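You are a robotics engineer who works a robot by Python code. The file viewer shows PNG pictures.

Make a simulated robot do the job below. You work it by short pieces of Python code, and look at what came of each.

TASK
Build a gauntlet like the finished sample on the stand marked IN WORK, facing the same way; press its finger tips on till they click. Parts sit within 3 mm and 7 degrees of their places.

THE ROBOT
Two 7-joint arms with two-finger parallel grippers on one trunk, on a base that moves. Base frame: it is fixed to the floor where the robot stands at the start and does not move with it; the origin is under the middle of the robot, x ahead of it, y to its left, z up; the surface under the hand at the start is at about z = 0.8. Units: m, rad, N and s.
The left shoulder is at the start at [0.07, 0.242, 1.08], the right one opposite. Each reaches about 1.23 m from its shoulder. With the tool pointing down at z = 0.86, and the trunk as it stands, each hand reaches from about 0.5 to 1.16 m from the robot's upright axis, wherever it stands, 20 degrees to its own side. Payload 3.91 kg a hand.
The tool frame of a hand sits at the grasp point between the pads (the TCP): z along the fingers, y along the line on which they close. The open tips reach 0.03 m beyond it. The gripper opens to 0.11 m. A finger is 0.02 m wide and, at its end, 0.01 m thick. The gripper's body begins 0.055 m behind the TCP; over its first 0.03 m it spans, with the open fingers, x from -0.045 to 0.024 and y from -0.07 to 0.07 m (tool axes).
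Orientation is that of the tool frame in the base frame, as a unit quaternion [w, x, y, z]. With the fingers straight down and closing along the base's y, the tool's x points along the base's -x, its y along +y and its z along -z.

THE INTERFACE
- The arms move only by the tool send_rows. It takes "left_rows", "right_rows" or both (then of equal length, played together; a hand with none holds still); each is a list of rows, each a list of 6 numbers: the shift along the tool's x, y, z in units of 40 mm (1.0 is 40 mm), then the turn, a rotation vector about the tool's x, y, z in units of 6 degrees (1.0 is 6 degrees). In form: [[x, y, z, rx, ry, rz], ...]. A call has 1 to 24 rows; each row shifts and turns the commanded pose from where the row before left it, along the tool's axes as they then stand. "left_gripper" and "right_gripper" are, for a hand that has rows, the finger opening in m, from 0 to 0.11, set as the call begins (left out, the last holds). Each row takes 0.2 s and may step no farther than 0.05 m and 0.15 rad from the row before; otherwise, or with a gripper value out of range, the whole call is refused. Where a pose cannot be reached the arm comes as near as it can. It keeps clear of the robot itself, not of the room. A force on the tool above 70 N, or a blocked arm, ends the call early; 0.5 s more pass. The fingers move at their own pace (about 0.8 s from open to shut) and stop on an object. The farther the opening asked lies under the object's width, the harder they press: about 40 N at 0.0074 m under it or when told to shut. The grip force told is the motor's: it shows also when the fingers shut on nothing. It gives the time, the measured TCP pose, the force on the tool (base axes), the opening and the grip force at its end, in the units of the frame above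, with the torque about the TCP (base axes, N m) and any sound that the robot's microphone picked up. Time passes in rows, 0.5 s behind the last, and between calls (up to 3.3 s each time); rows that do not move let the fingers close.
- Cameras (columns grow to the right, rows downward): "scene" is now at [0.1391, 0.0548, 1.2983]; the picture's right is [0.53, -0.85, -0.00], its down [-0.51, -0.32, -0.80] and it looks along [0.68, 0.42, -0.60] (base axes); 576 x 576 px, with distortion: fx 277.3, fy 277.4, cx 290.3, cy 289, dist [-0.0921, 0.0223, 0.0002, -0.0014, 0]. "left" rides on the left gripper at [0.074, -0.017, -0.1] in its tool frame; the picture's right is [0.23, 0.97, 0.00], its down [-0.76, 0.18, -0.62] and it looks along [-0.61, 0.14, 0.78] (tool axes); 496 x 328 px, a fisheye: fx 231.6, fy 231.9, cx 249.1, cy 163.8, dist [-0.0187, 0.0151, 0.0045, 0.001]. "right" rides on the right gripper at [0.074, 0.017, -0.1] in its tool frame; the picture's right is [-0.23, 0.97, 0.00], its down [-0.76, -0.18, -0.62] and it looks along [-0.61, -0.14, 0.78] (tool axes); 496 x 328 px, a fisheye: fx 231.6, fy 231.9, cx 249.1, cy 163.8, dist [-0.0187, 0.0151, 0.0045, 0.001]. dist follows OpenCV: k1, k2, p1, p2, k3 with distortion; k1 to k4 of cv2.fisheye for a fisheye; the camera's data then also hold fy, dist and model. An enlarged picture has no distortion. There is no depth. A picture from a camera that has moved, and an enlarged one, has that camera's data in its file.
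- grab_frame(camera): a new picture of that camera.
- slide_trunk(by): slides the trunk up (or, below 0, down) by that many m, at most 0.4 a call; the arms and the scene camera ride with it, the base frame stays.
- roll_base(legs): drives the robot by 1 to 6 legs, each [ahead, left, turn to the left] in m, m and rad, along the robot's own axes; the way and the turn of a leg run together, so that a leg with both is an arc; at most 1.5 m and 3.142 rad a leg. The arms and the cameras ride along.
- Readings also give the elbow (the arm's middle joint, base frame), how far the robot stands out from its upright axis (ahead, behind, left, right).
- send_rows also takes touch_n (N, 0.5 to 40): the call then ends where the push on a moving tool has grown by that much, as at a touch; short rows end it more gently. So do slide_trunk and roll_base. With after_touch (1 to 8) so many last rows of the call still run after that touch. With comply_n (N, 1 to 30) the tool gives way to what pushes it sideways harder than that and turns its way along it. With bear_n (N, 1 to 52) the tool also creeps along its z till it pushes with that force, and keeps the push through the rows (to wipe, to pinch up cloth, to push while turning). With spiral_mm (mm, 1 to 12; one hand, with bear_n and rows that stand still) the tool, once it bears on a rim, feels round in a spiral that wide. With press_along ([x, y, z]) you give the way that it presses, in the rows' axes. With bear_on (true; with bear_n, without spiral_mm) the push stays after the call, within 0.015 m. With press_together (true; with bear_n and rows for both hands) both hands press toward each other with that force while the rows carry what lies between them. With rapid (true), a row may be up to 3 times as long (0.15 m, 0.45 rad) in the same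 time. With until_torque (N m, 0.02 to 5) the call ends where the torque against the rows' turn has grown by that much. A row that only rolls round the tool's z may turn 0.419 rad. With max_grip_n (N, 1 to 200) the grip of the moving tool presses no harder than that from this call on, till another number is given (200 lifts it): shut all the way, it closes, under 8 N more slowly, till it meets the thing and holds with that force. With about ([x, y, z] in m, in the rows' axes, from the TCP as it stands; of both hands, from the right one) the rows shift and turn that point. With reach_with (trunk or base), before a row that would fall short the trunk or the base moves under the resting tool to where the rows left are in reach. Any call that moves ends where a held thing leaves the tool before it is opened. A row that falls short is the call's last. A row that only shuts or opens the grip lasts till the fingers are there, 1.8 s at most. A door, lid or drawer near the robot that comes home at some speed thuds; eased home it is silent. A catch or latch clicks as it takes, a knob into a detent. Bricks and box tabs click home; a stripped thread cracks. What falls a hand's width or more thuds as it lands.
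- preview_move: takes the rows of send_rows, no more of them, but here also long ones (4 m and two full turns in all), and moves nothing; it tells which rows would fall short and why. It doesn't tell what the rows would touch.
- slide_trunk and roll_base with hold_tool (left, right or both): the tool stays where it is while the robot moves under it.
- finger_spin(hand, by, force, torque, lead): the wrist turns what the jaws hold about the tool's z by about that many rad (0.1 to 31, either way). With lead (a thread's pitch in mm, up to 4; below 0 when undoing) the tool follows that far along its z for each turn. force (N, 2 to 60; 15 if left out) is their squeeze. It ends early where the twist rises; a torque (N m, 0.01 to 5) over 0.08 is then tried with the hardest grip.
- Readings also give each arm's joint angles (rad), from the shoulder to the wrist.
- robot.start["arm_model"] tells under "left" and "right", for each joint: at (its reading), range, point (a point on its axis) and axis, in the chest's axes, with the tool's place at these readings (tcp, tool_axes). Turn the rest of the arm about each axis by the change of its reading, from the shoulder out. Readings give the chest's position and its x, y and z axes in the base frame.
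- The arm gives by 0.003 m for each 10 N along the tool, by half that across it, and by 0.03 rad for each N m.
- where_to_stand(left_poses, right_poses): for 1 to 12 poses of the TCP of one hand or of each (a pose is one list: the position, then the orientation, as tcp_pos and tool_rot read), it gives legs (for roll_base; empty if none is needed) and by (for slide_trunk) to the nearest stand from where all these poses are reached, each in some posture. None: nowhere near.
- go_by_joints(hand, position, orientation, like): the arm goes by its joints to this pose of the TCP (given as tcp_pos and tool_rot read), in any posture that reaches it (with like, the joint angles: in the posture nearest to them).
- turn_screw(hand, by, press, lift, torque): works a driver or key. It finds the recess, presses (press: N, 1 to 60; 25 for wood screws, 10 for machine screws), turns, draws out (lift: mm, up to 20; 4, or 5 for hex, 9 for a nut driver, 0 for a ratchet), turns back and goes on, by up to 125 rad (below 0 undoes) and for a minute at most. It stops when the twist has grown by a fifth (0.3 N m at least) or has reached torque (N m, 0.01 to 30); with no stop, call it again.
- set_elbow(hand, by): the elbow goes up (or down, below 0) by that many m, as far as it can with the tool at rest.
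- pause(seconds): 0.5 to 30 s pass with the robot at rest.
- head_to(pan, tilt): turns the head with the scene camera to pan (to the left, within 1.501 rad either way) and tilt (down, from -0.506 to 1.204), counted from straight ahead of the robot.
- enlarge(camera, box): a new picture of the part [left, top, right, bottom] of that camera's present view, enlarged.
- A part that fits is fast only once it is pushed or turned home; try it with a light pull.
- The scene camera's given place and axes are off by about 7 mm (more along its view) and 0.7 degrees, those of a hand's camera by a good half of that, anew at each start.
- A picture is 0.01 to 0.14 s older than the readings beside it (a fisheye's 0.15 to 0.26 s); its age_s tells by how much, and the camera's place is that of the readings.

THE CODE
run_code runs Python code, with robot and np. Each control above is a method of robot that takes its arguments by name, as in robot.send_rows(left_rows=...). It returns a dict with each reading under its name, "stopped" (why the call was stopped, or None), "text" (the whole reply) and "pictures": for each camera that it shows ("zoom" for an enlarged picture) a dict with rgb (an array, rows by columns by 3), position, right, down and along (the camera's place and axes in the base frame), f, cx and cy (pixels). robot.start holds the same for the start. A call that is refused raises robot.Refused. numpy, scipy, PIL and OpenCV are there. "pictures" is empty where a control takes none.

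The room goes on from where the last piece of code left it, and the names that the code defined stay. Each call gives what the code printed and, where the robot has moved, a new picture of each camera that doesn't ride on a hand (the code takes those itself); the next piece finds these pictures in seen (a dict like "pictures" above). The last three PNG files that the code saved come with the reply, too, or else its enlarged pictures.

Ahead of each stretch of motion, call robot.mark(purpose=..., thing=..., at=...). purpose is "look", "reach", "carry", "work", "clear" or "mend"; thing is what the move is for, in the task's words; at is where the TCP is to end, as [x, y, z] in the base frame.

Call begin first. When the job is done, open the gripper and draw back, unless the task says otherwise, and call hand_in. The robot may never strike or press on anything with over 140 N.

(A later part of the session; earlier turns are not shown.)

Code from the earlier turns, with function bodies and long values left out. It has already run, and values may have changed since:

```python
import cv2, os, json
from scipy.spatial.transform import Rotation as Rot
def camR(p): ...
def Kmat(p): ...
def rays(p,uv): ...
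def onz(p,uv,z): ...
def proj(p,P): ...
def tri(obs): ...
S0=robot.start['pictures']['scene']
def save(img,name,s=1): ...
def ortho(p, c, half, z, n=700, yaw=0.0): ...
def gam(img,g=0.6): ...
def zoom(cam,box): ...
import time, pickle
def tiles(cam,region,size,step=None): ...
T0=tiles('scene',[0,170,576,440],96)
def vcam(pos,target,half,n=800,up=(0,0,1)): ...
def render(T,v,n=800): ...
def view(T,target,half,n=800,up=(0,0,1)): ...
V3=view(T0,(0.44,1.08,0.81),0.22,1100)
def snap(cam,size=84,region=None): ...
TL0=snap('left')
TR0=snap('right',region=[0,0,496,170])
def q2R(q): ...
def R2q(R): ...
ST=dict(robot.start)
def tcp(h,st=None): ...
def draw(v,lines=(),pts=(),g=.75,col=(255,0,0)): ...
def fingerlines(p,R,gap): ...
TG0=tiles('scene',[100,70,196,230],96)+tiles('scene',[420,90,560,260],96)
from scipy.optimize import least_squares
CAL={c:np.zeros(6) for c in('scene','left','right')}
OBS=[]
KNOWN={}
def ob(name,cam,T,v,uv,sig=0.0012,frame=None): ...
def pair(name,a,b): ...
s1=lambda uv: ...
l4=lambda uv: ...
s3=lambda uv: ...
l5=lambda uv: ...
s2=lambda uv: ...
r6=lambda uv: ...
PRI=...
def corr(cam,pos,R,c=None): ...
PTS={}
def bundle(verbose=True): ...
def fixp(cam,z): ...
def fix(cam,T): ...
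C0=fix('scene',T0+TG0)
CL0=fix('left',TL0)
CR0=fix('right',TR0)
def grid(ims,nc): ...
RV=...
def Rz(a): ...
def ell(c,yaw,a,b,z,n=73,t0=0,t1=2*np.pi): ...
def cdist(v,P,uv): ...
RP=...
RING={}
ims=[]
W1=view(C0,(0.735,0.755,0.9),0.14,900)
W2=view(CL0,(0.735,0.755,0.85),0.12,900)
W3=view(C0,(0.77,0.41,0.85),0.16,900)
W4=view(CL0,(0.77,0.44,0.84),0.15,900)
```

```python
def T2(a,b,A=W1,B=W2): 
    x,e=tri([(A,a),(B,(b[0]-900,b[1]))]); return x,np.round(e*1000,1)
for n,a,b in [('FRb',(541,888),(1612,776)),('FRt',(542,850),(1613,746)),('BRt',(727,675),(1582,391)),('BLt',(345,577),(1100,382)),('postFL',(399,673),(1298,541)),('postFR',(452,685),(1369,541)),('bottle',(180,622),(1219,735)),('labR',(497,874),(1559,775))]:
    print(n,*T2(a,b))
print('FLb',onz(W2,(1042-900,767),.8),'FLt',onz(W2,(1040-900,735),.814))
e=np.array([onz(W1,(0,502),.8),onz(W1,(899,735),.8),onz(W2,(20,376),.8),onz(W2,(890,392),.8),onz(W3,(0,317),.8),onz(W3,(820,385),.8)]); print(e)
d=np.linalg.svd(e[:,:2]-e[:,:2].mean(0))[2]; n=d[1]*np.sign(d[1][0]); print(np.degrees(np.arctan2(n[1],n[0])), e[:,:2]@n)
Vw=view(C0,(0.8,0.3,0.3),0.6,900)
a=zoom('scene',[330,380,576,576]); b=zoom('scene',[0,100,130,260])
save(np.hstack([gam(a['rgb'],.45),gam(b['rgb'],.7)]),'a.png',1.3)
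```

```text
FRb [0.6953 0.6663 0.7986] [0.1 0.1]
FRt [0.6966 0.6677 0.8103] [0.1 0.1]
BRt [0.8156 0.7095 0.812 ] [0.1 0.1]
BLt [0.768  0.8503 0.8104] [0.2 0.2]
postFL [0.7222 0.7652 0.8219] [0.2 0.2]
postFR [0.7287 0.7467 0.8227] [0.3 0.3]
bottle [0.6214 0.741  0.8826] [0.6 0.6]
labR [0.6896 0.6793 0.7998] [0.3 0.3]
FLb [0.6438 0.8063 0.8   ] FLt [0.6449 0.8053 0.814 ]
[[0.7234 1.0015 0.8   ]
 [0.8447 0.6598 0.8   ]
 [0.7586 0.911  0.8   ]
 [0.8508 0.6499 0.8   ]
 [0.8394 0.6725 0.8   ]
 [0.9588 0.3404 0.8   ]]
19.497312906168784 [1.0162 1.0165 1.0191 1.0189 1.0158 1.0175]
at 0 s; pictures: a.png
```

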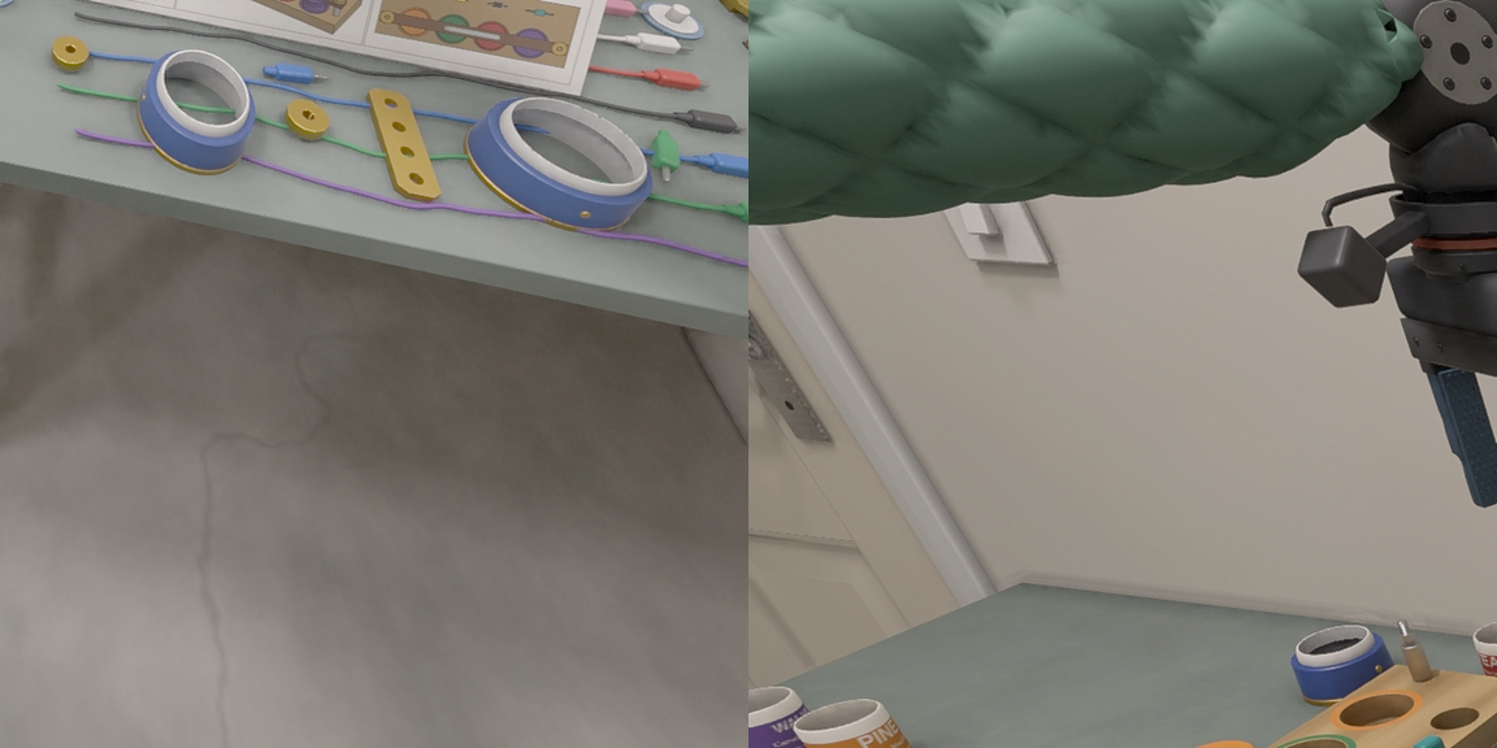

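```python
YT=np.radians(19.5); RT=Rz(YT)
def B(u,v,z): return RT@np.array([u,v,z],float)
def U(p): return np.asarray(p,float)@RT
AM=robot.start['arm_model']
def fk(h,q,chest):
    m=AM[h]; R=np.eye(3); t=np.zeros(3); pts=[];ax=[]
    for i in range(7):
        a=np.array(m['axis'][i]);a=a/np.linalg.norm(a);p=np.array(m['point'][i])
        pts.append(R@p+t);ax.append(R@a)
        Ri=cv2.Rodrigues(a*(q[i]-m['at'][i]))[0]; t=t+R@(p-Ri@p); R=R@Ri
    cp,cR=chest; Rt=np.array(m['tool_axes']).T; u_,_,v_=np.linalg.svd(Rt)
    return cp+cR@(R@np.array(m['tcp'])+t), cR@R@(u_@v_), cp+np.array(pts)@cR.T, np.array(ax)@cR.T
def chest(st=None):
    st=st or ST; return np.array(st['chest position'],float),np.array(st['chest axes'],float).T
for h in('left','right'):
    p,R,pts,ax=fk(h,ST[h+'_joint angles'],chest()); print(p,tcp(h)[0],Rot.from_matrix(R.T@tcp(h)[1]).as_rotvec(),pts[[1,3,5]],np.linalg.norm(pts[1]-pts[3]),np.linalg.norm(pts[5]-pts[3]))
def ik(h,p,R,q0,ch,it=60,elb=None):
    q=np.array(q0,float); lo,hi=np.array(AM[h]['range']).T
    for _ in range(it):
        pp,RR,pts,ax=fk(h,q,ch); e=np.r_[p-pp,Rot.from_matrix(R@RR.T).as_rotvec()*.3]
        J=np.vstack([np.cross(ax,pp-pts).T,ax.T*.3])
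        if elb is not None:
            Je=np.cross(ax,pts[3]-pts)[:,2]*(np.arange(7)<3); J=np.vstack([J,Je*.3]); e=np.r_[e,(elb-pts[3][2])*.3]
        if np.linalg.norm(e)<1e-5: break
        dq=J.T@np.linalg.solve(J@J.T+1e-4*np.eye(len(e)),e); dq*=min(1,.3/np.abs(dq).max()); q=np.clip(q+dq,lo+.02,hi-.02)
    return q,np.linalg.norm(e[:6])
def toolR(az,tilt=0.):
    # az: table-frame direction (deg) of the tool's +x (camera side) when pointing down; tilt>0 leans the fingers toward that direction (camera on top)
    R0=np.array([[1,0,0],[0,-1,0],[0,0,-1.]]); return RT@Rz(np.radians(az))@R0@Rot.from_rotvec([0,np.radians(tilt),0]).as_matrix()
for k in RING: print(k,U([*RING[k][:2],0]),np.degrees(RING[k][2]-YT))
for k in('bolt','pegP','pegI','h1','h4','seg3a','seg3b','seg2a','kblk','blk','nut'): print(k,U(PTS[k]))
print('bottle',U([.6214,.741,.8826]),'stand',U([.7323,.759,.812]))
for n,v,uv,z in [('bolt2',V3,(191,615),.881),('knife1',V3,(567,738),.91),('knife3',V3,(908,643),.91)]:
    vv=dict(v); pc,Rc=corr('scene',np.array(T0[0]['position']),camR(T0[0])); Rv=Rc@camR(T0[0]).T@camR(v); vv.update(position=pc,right=Rv[:,0],down=Rv[:,1],along=Rv[:,2]); print(n,U(onz(vv,uv,z)))
print('sockL',U(onz(W3,(70,409),.824)),'sockR',U(onz(W3,(436,449),.824)),'cuff',U(onz(W3,(745,433),.818)),'board',U(onz(W3,(813,535),.8)),'front',U(onz(fixp('scene',S0),(280,381),.8)))
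d=rays(W1,(432,66))[0]; o=W1['position']; t=np.linalg.norm(np.array([.7323,.759])-o[:2])/np.linalg.norm(d[:2]); print('post top',o+t*d)
```

```text
[0.5172 0.6598 1.094 ] [0.5242 0.6631 1.0854] [0.0038 0.0086 0.0003] [[0.0708 0.2425 1.0808]
 [0.0248 0.753  1.2574]
 [0.5158 0.6594 1.2839]] 0.5420975622919388 0.50057505423455
[0.7246 0.0103 1.0868] [0.7328 0.0156 1.0804] [ 0.0034  0.0065 -0.0015] [[ 0.0708 -0.2425  1.0809]
 [ 0.5789 -0.4311  1.0894]
 [ 0.7233  0.0101  1.2767]] 0.542063496392171 0.5005492322313715
R1 [ 0.5437 -0.1439  0.    ] -2.0150515507411497
R2 [ 0.5575 -0.3928  0.    ] -92.03616915364987
L1 [0.6334 0.886  0.    ] -6.944620124469875
L2 [0.9118 0.8653 0.    ] 2.8549267119602133
bolt [0.8867 0.7601 0.8811]
pegP [0.7939 0.0862 0.9109]
pegI [0.8363 0.0361 0.9209]
h1 [ 0.5918 -0.2968  0.8066]
h4 [ 0.5254 -0.2959  0.8069]
seg3a [0.6876 0.2802 0.8356]
seg3b [0.6675 0.3224 0.835 ]
seg2a [0.7049 0.3668 0.8254]
kblk [0.7274 0.5439 0.8236]
blk [0.9041 0.7998 0.828 ]
nut [ 0.5586 -0.2281  0.8149]
bottle [0.8331 0.4911 0.8826] stand [0.9437 0.471  0.812 ]
bolt2 [0.5523 0.7629 0.881 ]
knife1 [0.5718 0.5836 0.91  ]
knife3 [0.688  0.5732 0.91  ]
sockL [0.9081 0.2862 0.824 ] sockR [0.9033 0.1416 0.824 ] cuff [0.9445 0.0281 0.818 ] board [ 0.9053 -0.001   0.8   ] front [0.4786 0.1001 0.8   ]
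post top [0.7319 0.7593 1.0233]
at 0 s; pictures: none, as the robot has not moved
```

```python
Sc=fixp('scene',S0)
print('legs',U(onz(Sc,(306,491),0)),U(onz(Sc,(155,447),0)))
print('card',U(onz(Sc,(349,331),.8)),U(onz(Sc,(527,364),.8)))
def onu(p,uv,u):
    d=U(rays(p,uv)[0]);o=U(p['position']); return o+d*(u-o[0])/d[0]
print('cardtop',[onu(Sc,(369,208),u) for u in(.7,.75,.8)],'boardtop',onu(Sc,(358,178),.905),'sampletop',onu(Sc,(283,185),.638))
BOX={'table':(.478,1.017,-1.2,1.35,.76,.8),'wall':(1.03,1.2,-2,2,0,2.5),'sample':(.565,.69,.078,.182,.8,.995),'sampleH':(.58,.70,.11,.15,.99,1.145),'sampleF':(.505,.75,.12,.14,.8,.925),
 'card0':(.645,.82,-.42,-.02,.8,.86),'card1':(.675,.82,-.42,-.02,.86,.94),'card2':(.705,.82,-.42,-.02,.94,1.06),'board':(.87,.97,-.6,0.0,.8,1.09),'bottle':(.816,.85,.474,.508,.8,.883),
 'post':(.936,.952,.461,.481,.8,1.024),'stand':(.88,1.008,.396,.546,.8,.822),'fin1':(.745,.775,.275,.335,.8,.925),'fin2':(.745,.775,.385,.445,.8,.925),'tray':(.6,.78,.22,.475,.8,.846),
 'block':(.53,.905,.68,.80,.8,.83),'bolt':(.878,.896,.751,.769,.8,.882),'bolt2':(.543,.561,.754,.772,.8,.882),'knives':(.55,.73,.545,.61,.8,.912),'cup':(.925,.98,.69,.745,.8,.85),
 'palm':(.78,.87,.0,.1,.8,.932)}
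def sdbox(P,b):
    lo=np.array(b[0::2]);hi=np.array(b[1::2]); d=np.maximum(lo-P,P-hi); return np.linalg.norm(np.maximum(d,0),axis=1)+np.minimum(d.max(1),0)
def boxpts(x,y,z,st=.012):
    g=[np.linspace(a,b,max(2,int(np.ceil((b-a)/st))+1)) for a,b in(x,y,z)]; P=np.stack(np.meshgrid(*g,indexing='ij'),-1).reshape(-1,3)
    lo=np.array([x[0],y[0],z[0]]);hi=np.array([x[1],y[1],z[1]]); return P[(np.isclose(P,lo)|np.isclose(P,hi)).any(1)]
def handpts(h,gap):
    s=-1 if h=='left' else 1; out={}
    out['fing']=(np.vstack([boxpts((-.01,.01),(a,a+.01),(-.0,.03)) for a in(gap/2,-gap/2-.01)]+[boxpts((-.01,.01),(a,a+.015),(-.07,0)) for a in(gap/2,-gap/2-.015)]),0)
    out['body']=(np.vstack([boxpts((-.024,.024),(-.057,.057),(-.11,-.055)),boxpts((-.045,-.024),(-.057,.057),(-.085,-.055))]),0)
    out['cam']=(np.array([[.083,s*.019,-.111]]),.025); out['neck']=(np.array([[0,0,-.125],[0,0,-.15]]),.038); out['wrist']=(np.array([[0,0,-.19]]),.047)
    return out
def clear(h,p,R,gap=.11,pts=None,skip=(),thr=.03,extra={}):
    parts={k:(p+P@R.T,r) for k,(P,r) in handpts(h,gap).items()}
    if pts is not None:
        t=np.linspace(0,1,14)[:,None]; parts['fore']=(pts[5]+(pts[3]-pts[5])*t,np.minimum(.04+t[:,0]*.1,.068)); parts['upper']=(pts[1]+(pts[3]-pts[1])*t,.075)
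    out={}
    for k,(P,r) in parts.items():
        Pu=U(P)
        for n,b in {**BOX,**extra}.items():
            if n in skip: continue
            d=(sdbox(Pu,b)-r).min()
            if d<thr: out[k+'-'+n]=round(d*1000)
    return out
def simchest(u,v,dz): return B(u+.012,v+.008,1.08+dz),RT
def interp(p0,R0,p1,R1,n):
    rv=Rot.from_matrix(R0.T@R1).as_rotvec(); return [(p0+(p1-p0)*t,R0@Rot.from_rotvec(rv*t).as_matrix()) for t in np.linspace(0,1,n+1)[1:]]
def simseq(h,q,ch,seq):
    for name,p,R,gap in seq:
        p0,R0,_,_=fk(h,q,ch)
        for pp,RR in interp(p0,R0,p,R,12): q,e=ik(h,pp,RR,q,ch)
        pts=fk(h,q,ch)[2]; print(name,np.round(q,2),'err',round(e,3),'elb',np.round(U(pts[3]),2),clear(h,p,R,gap,pts))
    return q
def gp(u,v,z,az,tilt,s=.015):
    R=toolR(az,tilt); return B(u,v,z)-R[:,2]*s,R
ch=simchest(.10,.36,.22)
print('left'); simseq('left',ST['left_joint angles'],ch,[('r0',*gp(.906,.214,.821,-90,52),.11),('r0put',*gp(.944,.471,.833,-90,52),.11),('L1',*gp(.633,.886,.821,-7,52),.104),('L1put',*gp(.944,.471,.865,-90,52),.104),('L2',*gp(.912,.865,.825,3,0),.09),('L2put',*gp(.944,.471,.965,-90,0),.09)])
print('right'); simseq('right',ST['right_joint angles'],ch,[('mid',*gp(.6,-.1,1.2,90,0),.11),('R2',*gp(.5575,-.393,.821,-2,52),.11),('R2put',*gp(.944,.471,.897,0,52),.11),('R1',*gp(.544,-.144,.821,-2,52),.1),('R1put',*gp(.944,.471,.93,90,52),.1),('cuff',*gp(.9445,.028,.815,90,0),.09)])
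```

```text
legs [0.5163 0.0149 0.    ] [0.5236 0.7104 0.    ]
card [ 0.6571 -0.0313  0.8   ] [ 0.6394 -0.4507  0.8   ]
cardtop [array([ 0.7   , -0.0285,  1.1005]), array([ 0.75  , -0.0318,  1.0824]), array([ 0.8   , -0.035 ,  1.0643])] boardtop [ 0.905  -0.0015  1.103 ] sampletop [0.638  0.1305 1.1504]
left
r0 [-1.13  2.55  0.96  1.71  2.84 -0.16  1.6 ] err 0.459 elb [0.6  0.88 1.48] {'fing-table': 4, 'body-table': 29}
r0put [-1.13  2.48  0.86  1.6   2.84 -0.49  1.35] err 0.362 elb [0.58 0.92 1.47] {'fing-table': 16, 'fing-wall': 16, 'fing-bottle': 24, 'fing-stand': -6, 'body-wall': 29, 'body-stand': 20, 'cam-post': 15}
L1 [-1.13  1.51  0.29  2.17  2.8   0.49  1.72] err 0.0 elb [0.17 1.15 1.26] {'fing-table': 4, 'fing-block': 21, 'body-table': 29}
L1put [-1.13  2.55  0.13  1.6   1.13  0.72  2.98] err 0.31 elb [0.6  0.91 1.46] {'fing-wall': 19, 'fing-bottle': 27, 'fing-stand': 26, 'body-wall': 29, 'cam-post': 15}
L2 [-1.13  2.55 -0.39  1.71  1.47  0.28  2.98] err 0.474 elb [0.59 0.92 1.46] {'fing-table': 10, 'fing-block': 10, 'cam-wall': 11}
L2put [-1.    2.55 -0.02  1.94  1.38  0.15  2.98] err 0.391 elb [0.57 0.91 1.52] {'fing-wall': 26, 'body-wall': 29, 'body-post': 11}
right
mid [ 1.33  1.54 -1.09  2.31 -1.41  1.76 -0.79] err 0.0 elb [ 0.23 -0.42  1.3 ] {}
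R2 [ 1.84  2.03 -2.45  1.92 -2.4   0.15  0.49] err 0.0 elb [-0.03 -0.37  1.21] {'fing-table': 4, 'body-table': 29}
R2put [ 1.45  0.25 -1.96  1.67 -2.71  1.25  1.84] err 0.0 elb [0.7  0.02 1.22] {'body-bottle': 24, 'cam-post': 19, 'fore-sampleH': -36}
R1 [ 1.28  1.69 -2.27  2.4  -2.84  0.8   1.84] err 0.248 elb [ 0.13 -0.42  1.29] {'fing-table': 4}
R1put [ 1.82  0.17 -2.53  1.45 -2.55 -0.51  1.05] err 0.0 elb [0.7  0.05 1.41] {'fing-wall': 21, 'body-wall': 29}
cuff [ 2.26  0.17 -2.55  1.85 -2.84 -0.51  1.29] err 0.59 elb [0.61 0.05 1.62] {'fing-table': 0, 'fing-wall': 25, 'fing-board': 18, 'fing-palm': 15, 'body-wall': 28, 'body-board': -17, 'body-palm': 17, 'neck-board': -10, 'wrist-board': -19}
at 0 s; pictures: none, as the robot has not moved
```

```python
rng=np.random.default_rng(0)
def margin(h,q):
    lo,hi=np.array(AM[h]['range']).T; return np.minimum(q-lo,hi-q).min()
def sols(h,p,R,ch,elb,n=14):
    lo,hi=np.array(AM[h]['range']).T; out=[]
    for _ in range(n):
        q0=np.array([rng.uniform(0,2),rng.uniform(.3,1.8),rng.uniform(-2,.5),1.6,rng.uniform(-2.5,2.5),rng.uniform(-1.5,1.5),rng.uniform(-2.5,2.5)])
        q,e=ik(h,p,R,q0,ch,elb=elb); E=fk(h,q,ch)[2][3]
        if e<1e-3 and abs(E[2]-elb)<.01 and not any(np.abs(q-o).max()<.1 for o in out): out.append(q)
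    return out
def lst(h,name,p,R,gap,ch,elbs=(1.15,1.3,1.42)):
    print(name)
    for el in elbs:
        for q in sols(h,p,R,ch,el):
            pts=fk(h,q,ch)[2]; c={k:v for k,v in clear(h,p,R,gap,pts,thr=.04).items() if k[:4] in('fore','uppe')}
            sv=U(pts[3])[1]-U(ch[0])[1]
            if sv*(1 if h=='left' else -1)>.1: print('  ',el,np.round(q,2),np.round(U(pts[3]),2),c)
t=time.time()
for a in [('r0',*gp(.906,.214,.821,-90,52),.11),('r0put',*gp(.944,.471,.833,-90,52),.11),('L1',*gp(.633,.886,.821,-7,52),.104),('L2',*gp(.912,.865,.825,3,30),.09),('down180',*gp(.944,.471,1.1,180,0),.09),('down-90',*gp(.944,.471,1.1,-90,0),.09)]: lst('left',*a,ch)
print(time.time()-t)
```

```text
r0
   1.15 [ 1.28  0.37 -1.84  1.39 -0.9   0.48 -1.13] [0.67 0.77 1.15] {'fore-post': 16}
   1.15 [ 1.28  0.37 -1.84  1.39  2.25 -0.48  2.02] [0.67 0.77 1.15] {'fore-post': 16}
   1.3 [ 1.61  0.17 -2.41  1.39  0.47  0.38 -2.1 ] [0.71 0.67 1.3 ] {'fore-post': 14}
   1.3 [ 1.61  0.17 -2.41  1.39 -2.68 -0.38  1.04] [0.71 0.67 1.3 ] {'fore-post': 14}
r0put
   1.15 [ 1.22  0.69 -1.69  1.4  -0.8   0.75 -1.41] [0.59 0.92 1.15] {}
   1.15 [ 1.22  0.69 -1.69  1.4   2.35 -0.75  1.73] [0.59 0.92 1.15] {}
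   1.3 [ 1.61  0.53 -2.39  1.4   0.12  0.61 -2.01] [0.65 0.86 1.3 ] {}
L1
   1.15 [-0.81  1.21  0.16  2.17  0.15 -0.46 -2.13] [0.07 1.12 1.15] {}
   1.3 [-0.56  1.63 -0.35  2.17 -0.48 -0.54 -1.19] [0.21 1.15 1.3 ] {}
   1.3 [ 1.61  0.03  2.48  2.17 -0.52 -1.63  0.44] [0.71 0.65 1.3 ] {}
   1.42 [-1.03  2.14 -0.21  2.17  2.37  0.89  2.64] [0.44 1.07 1.42] {}
   1.42 [-1.03  2.14 -0.21  2.17 -0.77 -0.89 -0.5 ] [0.44 1.07 1.42] {}
L2
   1.15 [ 0.89  1.13 -1.27  1.69  0.88 -0.89 -2.35] [0.39 1.08 1.15] {}
   1.15 [ 0.89  1.13 -1.27  1.69 -2.26  0.89  0.79] [0.39 1.08 1.15] {}
   1.3 [ 1.63  1.06 -2.26  1.69  0.94 -0.6  -2.02] [0.46 1.06 1.3 ] {}
   1.3 [ 1.63  1.06 -2.26  1.69 -2.2   0.6   1.12] [0.46 1.06 1.3 ] {}
down180
   1.15 [ 1.21  0.5  -1.04  1.59 -1.89  1.91 -2.19] [0.64 0.84 1.15] {}
   1.15 [ 1.21  0.5  -1.04  1.59  1.25 -1.91  0.95] [0.64 0.84 1.15] {}
   1.3 [ 1.55  0.58 -1.55  1.59  1.57 -1.58  1.01] [0.65 0.87 1.3 ] {}
   1.3 [ 1.55  0.58 -1.55  1.59 -1.58  1.58 -2.13] [0.65 0.87 1.3 ] {}
   1.42 [ 1.84  0.54 -1.96  1.59 -1.33  1.32 -2.17] [0.64 0.85 1.42] {}
   1.42 [ 1.84  0.54 -1.96  1.59  1.81 -1.32  0.98] [0.64 0.85 1.42] {}
down-90
   1.15 [ 1.21  0.5  -1.04  1.59 -1.89  1.91 -0.62] [0.64 0.84 1.15] {}
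   1.15 [ 1.21  0.5  -1.04  1.59  1.25 -1.91  2.52] [0.64 0.84 1.15] {}
   1.3 [ 1.55  0.58 -1.55  1.59 -1.58  1.58 -0.56] [0.65 0.87 1.3 ] {}
   1.3 [ 1.55  0.58 -1.55  1.59  1.57 -1.58  2.58] [0.65 0.87 1.3 ] {}
   1.42 [ 1.84  0.54 -1.96  1.59 -1.33  1.32 -0.59] [0.64 0.85 1.42] {}
   1.42 [ 1.84  0.54 -1.96  1.59  1.81 -1.32  2.55] [0.64 0.85 1.42] {}
12.039435386657715
at 0 s; pictures: none, as the robot has not moved
```

```python
BOX.update({'card0':(.64,.85,-.455,-.028,.8,.86),'card1':(.67,.83,-.455,-.028,.86,.94),'card2':(.70,.81,-.455,-.028,.94,1.09),'board':(.87,.97,-.6,0.0,.8,1.105),'sampleH':(.58,.70,.11,.15,.99,1.152)})
ch=simchest(.10,.33,.24)
for a in [('R2',*gp(.5575,-.393,.821,-2,52),.11),('R2put',*gp(.944,.471,.897,0,52),.11),('R1',*gp(.544,-.144,.821,-2,52),.1),('R1put',*gp(.944,.471,.93,90,52),.1),('plate180',*gp(.558,-.296,.815,180,0),.05),('plateput-90',*gp(.944,.471,1.08,-90,0),.05)]: lst('right',*a,ch,elbs=(1.2,1.32,1.45))
lst('left','r0',*gp(.906,.214,.821,-90,52),.11,ch,elbs=(1.2,1.32,1.45))
```

```text
R2
   1.2 [ 1.38  0.23  2.25  1.95 -0.5  -1.75  0.71] [ 0.68 -0.06  1.2 ] {'fore-card2': 28, 'upper-card2': 37}
   1.32 [ 1.34  1.82 -2.22  1.95 -0.86 -0.27 -0.86] [ 0.07 -0.44  1.32] {}
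   1.32 [ 1.62  0.46  2.41  1.95 -0.73 -1.55  0.42] [ 0.65 -0.17  1.32] {}
   1.45 [-0.93  2.1  -0.58  1.95 -1.05 -0.94 -0.08] [ 0.4  -0.39  1.45] {}
R2put
   1.2 [ 1.36  0.22 -1.89  1.61 -2.75  1.28  1.79] [0.7  0.01 1.2 ] {'fore-sampleH': -50, 'upper-sampleH': 34}
   1.2 [ 1.36  0.22 -1.89  1.61  0.39 -1.28 -1.36] [0.7  0.01 1.2 ] {'fore-sampleH': -50, 'upper-sampleH': 34}
   1.32 [ 1.6   0.09 -2.22  1.61  0.55 -1.14 -1.07] [0.72 0.07 1.32] {'fore-sampleH': 28}
   1.32 [ 1.6   0.09 -2.22  1.61 -2.59  1.14  2.07] [0.72 0.07 1.32] {'fore-sampleH': 28}
R1
   1.2 [-1.    1.26  0.1   2.32 -0.35 -0.71 -1.59] [ 0.06 -0.42  1.2 ] {}
   1.2 [-1.    1.26  0.1   2.32  2.8   0.71  1.55] [ 0.06 -0.42  1.2 ] {}
   1.32 [-1.05  1.7  -0.08  2.32 -0.59 -0.93 -1.01] [ 0.25 -0.45  1.32] {}
   1.32 [-1.05  1.7  -0.08  2.32  2.55  0.93  2.13] [ 0.25 -0.45  1.32] {}
R1put
   1.2 [ 1.34  0.4  -1.74  1.4   2.18 -0.6   2.12] [ 0.67 -0.09  1.2 ] {'fore-sampleH': 20, 'fore-card2': 16, 'upper-card2': 38}
   1.2 [ 1.34  0.4  -1.74  1.4  -0.96  0.6  -1.02] [ 0.67 -0.09  1.2 ] {'fore-sampleH': 20, 'fore-card2': 16, 'upper-card2': 38}
   1.32 [ 1.6   0.3  -2.17  1.4  -0.21  0.44 -1.51] [ 0.7  -0.04  1.32] {}
plate180
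   1.2 [-0.76  1.31  0.29  2.01 -1.97  1.23 -2.77] [ 0.11 -0.43  1.2 ] {}
   1.2 [-0.76  1.31  0.29  2.01  1.17 -1.23  0.37] [ 0.11 -0.43  1.2 ] {}
   1.2 [ 1.37 -0.17  2.02  2.01 -1.17 -1.23 -1.95] [0.7  0.15 1.2 ] {'fore-sampleH': -34, 'fore-card2': 1, 'upper-sampleH': -27}
   1.32 [ 0.51  1.62 -1.19  2.01  1.29 -0.95  0.49] [ 0.19 -0.45  1.32] {}
   1.32 [ 1.61 -0.02  2.24  2.01  1.85  0.95  1.08] [0.72 0.07 1.32] {'fore-card2': 25}
   1.32 [ 1.61 -0.02  2.24  2.01 -1.29 -0.95 -2.06] [0.72 0.07 1.32] {'fore-card2': 25}
   1.32 [ 0.51  1.62 -1.2   2.01 -1.85  0.95 -2.66] [ 0.19 -0.45  1.32] {}
   1.45 [-0.7   1.97 -0.27  2.01  1.43 -0.54  0.61] [ 0.33 -0.41  1.45] {}
plateput-90
   1.2 [ 1.32  0.16 -1.27  1.35  1.27 -1.76 -0.44] [0.7  0.04 1.2 ] {'fore-sampleH': -1, 'upper-sampleH': 8}
   1.2 [ 1.32  0.16 -1.27  1.35 -1.87  1.76  2.7 ] [0.7  0.04 1.2 ] {'fore-sampleH': -1, 'upper-sampleH': 8}
   1.32 [ 1.57  0.18 -1.65  1.35 -1.55  1.5   2.73] [0.71 0.03 1.32] {}
   1.32 [ 1.57  0.18 -1.65  1.35  1.59 -1.5  -0.41] [0.71 0.03 1.32] {}
   1.45 [ 1.84  0.11 -2.06  1.35  1.96 -1.21 -0.47] [0.7  0.07 1.45] {}
   1.45 [ 1.84  0.11 -2.06  1.35 -1.18  1.21  2.67] [0.7  0.07 1.45] {}
r0
   1.2 [ 1.35  0.37 -1.99  1.39  2.55 -0.42  1.77] [0.68 0.74 1.2 ] {'fore-post': 16}
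   1.2 [ 1.35  0.37 -1.99  1.39 -0.59  0.42 -1.37] [0.68 0.74 1.2 ] {'fore-post': 16}
   1.32 [ 1.61  0.17 -2.48  1.39  0.6   0.42 -2.24] [0.71 0.65 1.32] {'fore-post': 16}
at 0 s; pictures: none, as the robot has not moved
```

```python
def upd(r,show=True):
    global ST
    ST={**ST,**{k:v for k,v in r.items() if k!='pictures'}}
    if show:
        print('t',r.get('clock'),'stopped:',r['stopped'],'|',[l for l in r['text'].split('\n') if not any(l.startswith(k) for k in('left_','right_','clock','trunk travel','robot x','stands out','chest','head pan','at '))])
    return r
robot.mark(purpose='look',thing='floor beside the bench',at=ST['left_tcp_pos'])
r=upd(robot.head_to(pan=1.3,tilt=0.85))
print(r['text'])
```

```text
t 1.5 stopped: None | []
clock: 1.5
left_tcp_pos: [0.5241, 0.6632, 1.0854]
left_tool_rot: [-0.001, 0.0, 1.0, -0.001]
left_ft_force: [0.5, 0.6, 0.3]
left_ft_torque: [-0.03, -0.01, 0.0]
left_finger_gap: 0.1099
left_gripper_force: 0.1
left_joint angles: [0.45, 1.929, -0.309, 1.957, 1.927, -1.593, 0.258]
left_elbow: [0.0242, 0.7542, 1.2569]
right_tcp_pos: [0.7332, 0.0154, 1.0803]
right_tool_rot: [0.0, -0.001, 1.0, -0.001]
right_ft_force: [-1.3, 0.3, 0.1]
right_ft_torque: [0.01, -0.03, -0.02]
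right_finger_gap: 0.1101
right_gripper_force: 0.0
right_joint angles: [1.56, 0.417, -1.182, 1.742, -1.518, 1.948, -1.81]
right_elbow: [0.5764, -0.4326, 1.0881]
trunk travel left (down, up): [-0.525, 0.415]
robot x, y, heading: [-0.0027, -0.0036, 0.001]
stands out: [0.788, 0.27, 0.845, 0.514]
chest position: [0.0089, 0.0042, 1.0801]
chest axes: [[1.0, 0.0, -0.0075], [0.0, 1.0, -0.0039], [0.0075, 0.0039, 1.0]]
head pan, tilt: [1.299, 0.852]
at 1 s; pictures: scene
```

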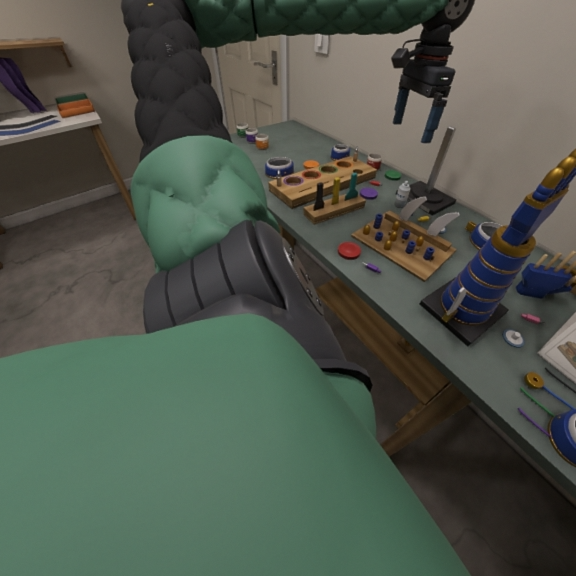

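```python
T0b=tiles('scene',[240,10,340,140],96)+tiles('scene',[250,110,576,380],96)
def drive(u,v,hd=YT):
    x,y,h=ST['robot x, y, heading']; d=Rz(-h)@(B(u,v,0)-[x,y,0]); th=hd-h
    V=np.eye(2) if abs(th)<1e-6 else np.array([[np.sin(th),-(1-np.cos(th))],[1-np.cos(th),np.sin(th)]])/th
    a,l=np.linalg.solve(V,d[:2]); return upd(robot.roll_base(legs=[[float(a),float(l),float(th)]]))
robot.mark(purpose='reach',thing='gauntlet parts and the stand marked IN WORK',at=list(B(.627,.987,1.335)))
upd(robot.slide_trunk(by=0.25))
print(ST['left_tcp_pos'],ST['right_tcp_pos'],ST['right_elbow'])
drive(.10,.32)
r=upd(robot.head_to(pan=0.1,tilt=0.7)); print(r['text'])
```

```text
t 5.2 stopped: None | []
[0.5258, 0.6647, 1.3353] [0.7331, 0.015, 1.3286] [0.5791, -0.4281, 1.3385]
t 8.6 stopped: None | []
t 10.4 stopped: None | []
clock: 10.4
left_tcp_pos: [0.2607, 1.143, 1.3346]
left_tool_rot: [-0.001, -0.17, 0.985, -0.002]
left_ft_force: [0.6, 0.7, -0.6]
left_ft_torque: [-0.02, 0.0, -0.02]
left_finger_gap: 0.1099
left_gripper_force: 0.0
left_joint angles: [0.457, 1.93, -0.318, 1.96, 1.929, -1.592, 0.258]
left_elbow: [-0.2406, 1.0576, 1.5082]
right_tcp_pos: [0.6742, 0.5999, 1.328]
right_tool_rot: [-0.001, -0.17, 0.985, -0.001]
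right_ft_force: [0.5, 0.8, 0.1]
right_ft_torque: [0.01, 0.0, -0.01]
right_finger_gap: 0.1101
right_gripper_force: 0.1
right_joint angles: [1.56, 0.421, -1.18, 1.747, -1.517, 1.95, -1.806]
right_elbow: [0.6791, 0.1291, 1.3376]
trunk travel left (down, up): [-0.775, 0.165]
robot x, y, heading: [-0.0116, 0.3383, 0.339]
stands out: [0.787, 0.27, 0.846, 0.514]
chest position: [-0.0022, 0.3474, 1.3286]
chest axes: [[0.9421, 0.3353, -0.0076], [-0.3353, 0.9421, -0.0039], [0.0059, 0.0062, 1.0]]
head pan, tilt: [0.098, 0.7]
at 10 s; pictures: scene, 109_zoom.png, 110_zoom.png, 111_zoom.png
```

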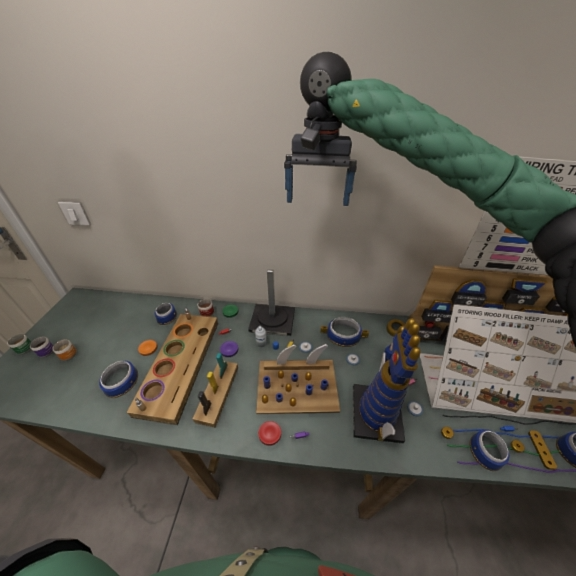

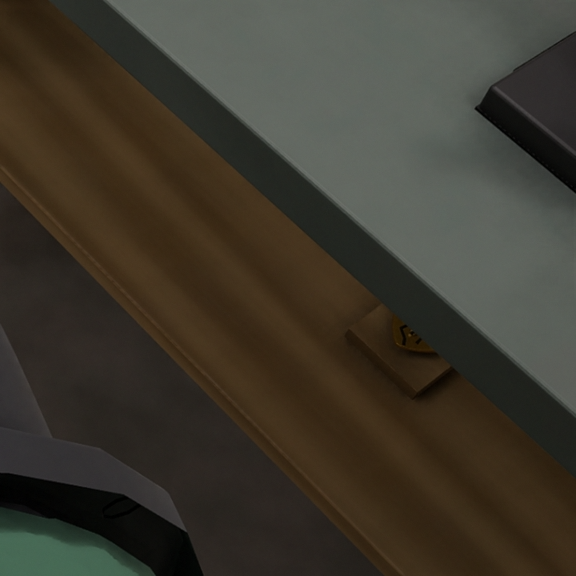

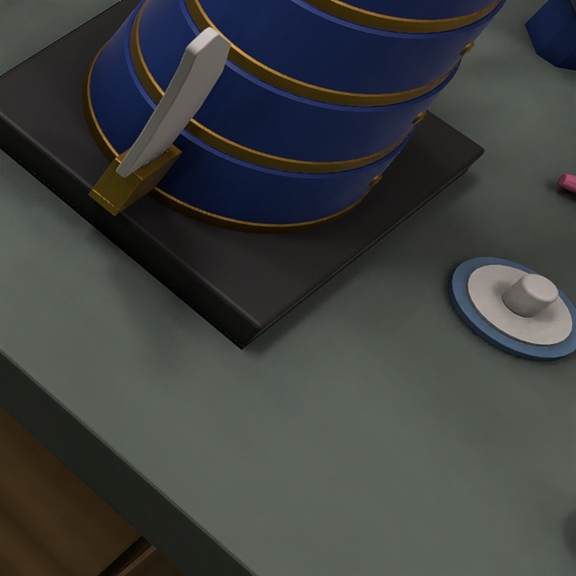

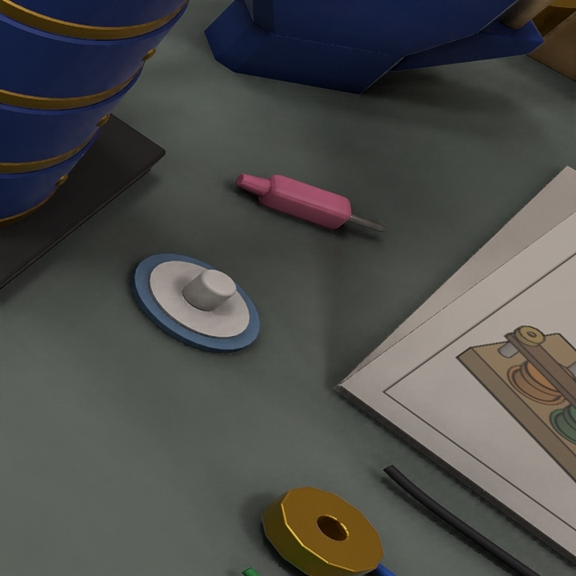

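```python
T1=tiles('scene',[40,190,576,480],96)+tiles('scene',[270,120,366,216],96)
TR1=snap('right',region=[70,0,430,220]); TL1=snap('left',region=[0,0,350,220])
ST1=dict(ST)
for n,a,b in [('FRb',(541,888),(1612,776)),('BLt',(345,577),(1100,382)),('postFR',(452,685),(1369,541))]:
    ob('st'+n,'scene',T0,dict(W1,**{k:v for k,v in []}),a) if False else None
def ob2(name,cam,T,v,uv,sig=0.0008,frame=None):
    # T raw tiles, v a view rendered from tiles fixed with the calibration v['cal']
    p,R=corr(cam,np.array(T[0]['position'],float),camR(T[0]),v['cal']); d=R.T@rays(v,uv)[0]
    OBS.append((name,cam,np.array(T[0]['position'],float),camR(T[0]),d,sig,frame))
for v in(W1,W3): v['cal']=CAL['scene'].copy()
for v in(W2,W4): v['cal']=CAL['left'].copy()
for n,a,b in [('FRb',(541,888),(1612,776)),('BLt',(345,577),(1100,382)),('postFR',(452,685),(1369,541)),('labR',(497,874),(1559,775))]:
    ob2('st'+n,'scene',T0,W1,a); ob2('st'+n,'left',TL0,W2,(b[0]-900,b[1])); PTS['st'+n]=T2(a,b)[0]
SN={'T0':('scene',T0+TG0),'T0b':('scene',T0b),'T1':('scene',T1),'L0':('left',TL0),'R0':('right',TR0),'L1':('left',TL1),'R1':('right',TR1)}
def vw(sn,target,half,n=600,up=(0,0,1)):
    cam,T=SN[sn]; p,R=corr(cam,np.array(T[0]['position'],float),camR(T[0]))
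    v=vcam(p,target,half,n,up); a=v['along']; Ts=[]
    for z in T:
        zz=fixp(cam,z); h,w=z['rgb'].shape[:2]; dd=rays(zz,[[w/2,h/2],[0,0],[w,0],[0,h],[w,h]])
        if np.arccos(np.clip(dd[0]@a,-1,1))<np.arccos((dd[1:]@dd[0]).min())+np.arctan(1.42*n/2/v['f']): Ts.append(zz)
    v=render(Ts,v,n); v['cal']=CAL[cam].copy(); v['sn']=sn; return v
def obv(name,v,uv,sig=0.0008,frame=None): ob2(name,*SN[v['sn']],v,uv,sig,frame)
SH={}
def sheet(names,sns,half=.012,n=160,fn='a.png'):
    ims=[]
    for sn in sns:
        for k in names:
            v=vw(sn,PTS[k],half,n,up=B(.5,0,1)); SH[k,sn]=v; im=np.ascontiguousarray(gam(v['rgb'],.65)); c=n//2
            for a,b in(((c-14,c),(c-5,c)),((c+5,c),(c+14,c)),((c,c-14),(c,c-5)),((c,c+5),(c,c+14))): cv2.line(im,a,b,(255,0,0),1)
            cv2.putText(im,k+' '+sn,(2,12),0,.4,(255,255,0)); ims.append(im)
    save(grid(ims,len(names)),fn)
sheet(['stFRb','stBLt','stpostFR','stlabR','pegP','pegM','seg3a','seg3b','trayFR','sl2','hole'],['T0','L0','T0b','T1','R1','L1'])
```

```text
at 10 s; pictures: a.png
```

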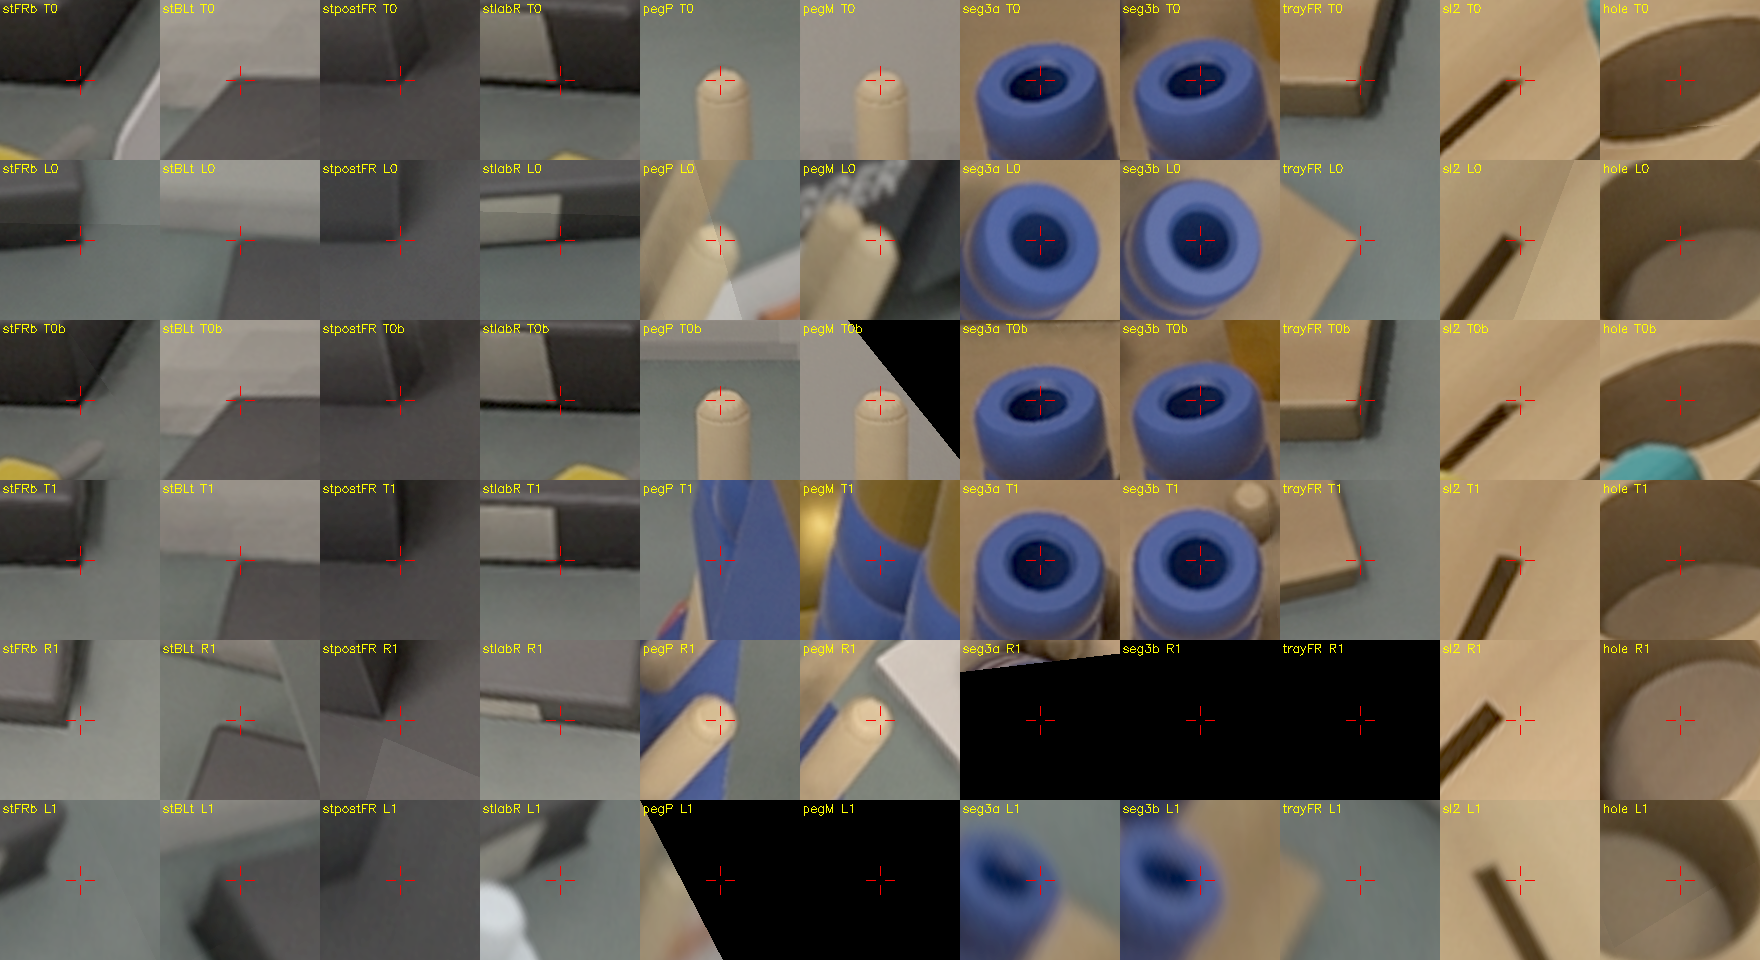

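```python
from scipy.sparse import lil_matrix
NUI={}
def bundle(verbose=False,snz=(.0003,.0008)):
    names=sorted({o[0] for o in OBS}); idx={n:i for i,n in enumerate(names)}; cams=list(CAL)
    keys=sorted({(o[1],)+tuple(np.round(o[2],5)) for o in OBS}); ks=np.array([keys.index((o[1],)+tuple(np.round(o[2],5))) for o in OBS]); nk=len(keys)
    X0=[]
    for n in names:
        if n in KNOWN: X0.append(KNOWN[n][0]); continue
        A=np.zeros((3,3));b=np.zeros(3)
        for o in OBS:
            if o[0]!=n: continue
            p,R=corr(o[1],o[2],o[3]); d=R@o[4]
            if o[6] is not None: p=o[6][1].T@(p-o[6][0]); d=o[6][1].T@d
            M=np.eye(3)-np.outer(d,d);A+=M;b+=M@p
        X0.append(np.linalg.lstsq(A,b,rcond=None)[0])
    oi=np.array([idx[o[0]] for o in OBS]); oc=np.array([cams.index(o[1]) for o in OBS]); on=np.array([0. if (o[6] is not None and o[1]!='scene') else 1. for o in OBS])
    oP=np.array([o[2] if o[6] is None else o[6][1].T@(o[2]-o[6][0]) for o in OBS]); oR=np.array([o[3] if o[6] is None else o[6][1].T@o[3] for o in OBS])
    oD=np.array([o[4] for o in OBS]); oS=np.array([o[5] for o in OBS]); m=18+6*nk
    def ro(x):
        C=x[:18].reshape(3,6)[oc]+x[18:m].reshape(-1,6)[ks]*on[:,None]; X=x[m:].reshape(-1,3); dR=Rot.from_rotvec(C[:,3:]).as_matrix()
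        e=np.einsum('nji,nj->ni',oR,X[oi]-oP)-C[:,:3]; e=np.einsum('nji,nj->ni',dR,e); e/=np.linalg.norm(e,axis=1,keepdims=True)
        return (e-oD)/oS[:,None]
    def res(x):
        X=x[m:].reshape(-1,3)
        return np.r_[ro(x).ravel(),x[:18]/np.concatenate([PRI[c] for c in cams]),(x[18:m].reshape(-1,6)/np.repeat(snz,3)).ravel(),np.concatenate([(X[idx[n]]-KNOWN[n][0])/KNOWN[n][1] for n in KNOWN if n in idx])]
    s=least_squares(res,np.r_[np.concatenate([CAL[c] for c in cams]),np.zeros(6*nk),np.ravel(X0)],loss='soft_l1',f_scale=2,x_scale=.001)
    sd=np.sqrt(np.diag(np.linalg.pinv(s.jac.T@s.jac)))
    for i,c in enumerate(cams):
        CAL[c]=s.x[6*i:6*i+6].copy(); print(c,np.round(CAL[c]*1000,2),'+-',np.round(sd[6*i:6*i+6]*1000,1))
    for i,k in enumerate(keys): NUI[k]=s.x[18+6*i:24+6*i].copy()
    r=np.linalg.norm(ro(s.x),axis=1)
    for n in names:
        PTS[n]=s.x[m:].reshape(-1,3)[idx[n]].copy()
        if verbose or r[oi==idx[n]].max()>2.5: print(n,U(PTS[n]),np.round(r[oi==idx[n]],1))
    print('rms',np.sqrt((r**2).mean()),'nuis',np.round(np.abs(np.array(list(NUI.values()))).max(0)*1000,1))
def addrows(rows,sig={}):
    global OBS
    for sn,d in rows.items():
        for k,uv in d.items():
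            pos=np.array(SN[sn][1][0]['position'],float)
            OBS[:]=[o for o in OBS if not(o[0]==k and np.allclose(o[2],pos))]
            obv(k,SH[k,sn],uv,sig.get(sn,.0007))
addrows({'T1':dict(stFRb=(80,86),stBLt=(78,82),stpostFR=(80,85),stlabR=(76,82),seg3a=(80,84),seg3b=(80,83),trayFR=(79,87),sl2=(81,78)),
'T0':dict(seg3a=(78,82),seg3b=(77,80),pegP=(82,80),pegM=(81,80),stFRb=(81,84),stBLt=(72,77),stlabR=(79,83),stpostFR=(81,82),trayFR=(81,87),sl2=(79,81)),
'L0':dict(stFRb=(80,80),stBLt=(72,80),stpostFR=(80,82),stlabR=(79,80),seg3a=(80,80),seg3b=(80,81),trayFR=(78,78),sl2=(80,83),pegP=(76,80)),
'T0b':dict(stFRb=(80,85),stBLt=(72,77),stpostFR=(79,83),stlabR=(78,86),pegP=(82,80),pegM=(81,80),seg3a=(77,84),seg3b=(75,83),trayFR=(83,83),sl2=(78,84)),
'R1':dict(stFRb=(68,88),stBLt=(55,86),stpostFR=(62,80),stlabR=(60,82),pegP=(74,77),pegM=(72,76),sl2=(63,76)),
'L1':dict(stFRb=(47,74),seg3a=(45,70),seg3b=(45,74),trayFR=(42,80),sl2=(54,67))},{'L1':.0012})
bundle()
sheet(['sl1','sl3','sl4','sl5','blk','bolt','kblk','rivL2','h1','h4','nut'],['T0','L0','T1','R1','L1','R0'])
```

```text
scene [-1.89 -2.93  2.42 -2.43  0.72 -9.66] +- [1.2 1.1 0.7 1.5 1.5 1. ]
left [-1.   -1.88  2.72  1.46 -1.93  5.12] +- [0.3 0.4 0.6 1.9 1.4 1.1]
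right [  0.47   0.11   0.47  -6.43 -14.59 -10.7 ] +- [0.4 0.4 0.6 1.7 2.  1.4]
rms 0.4958107591961019 nuis [0.2 0.3 0.2 0.6 0.7 0.4]
at 10 s; pictures: a.png
```

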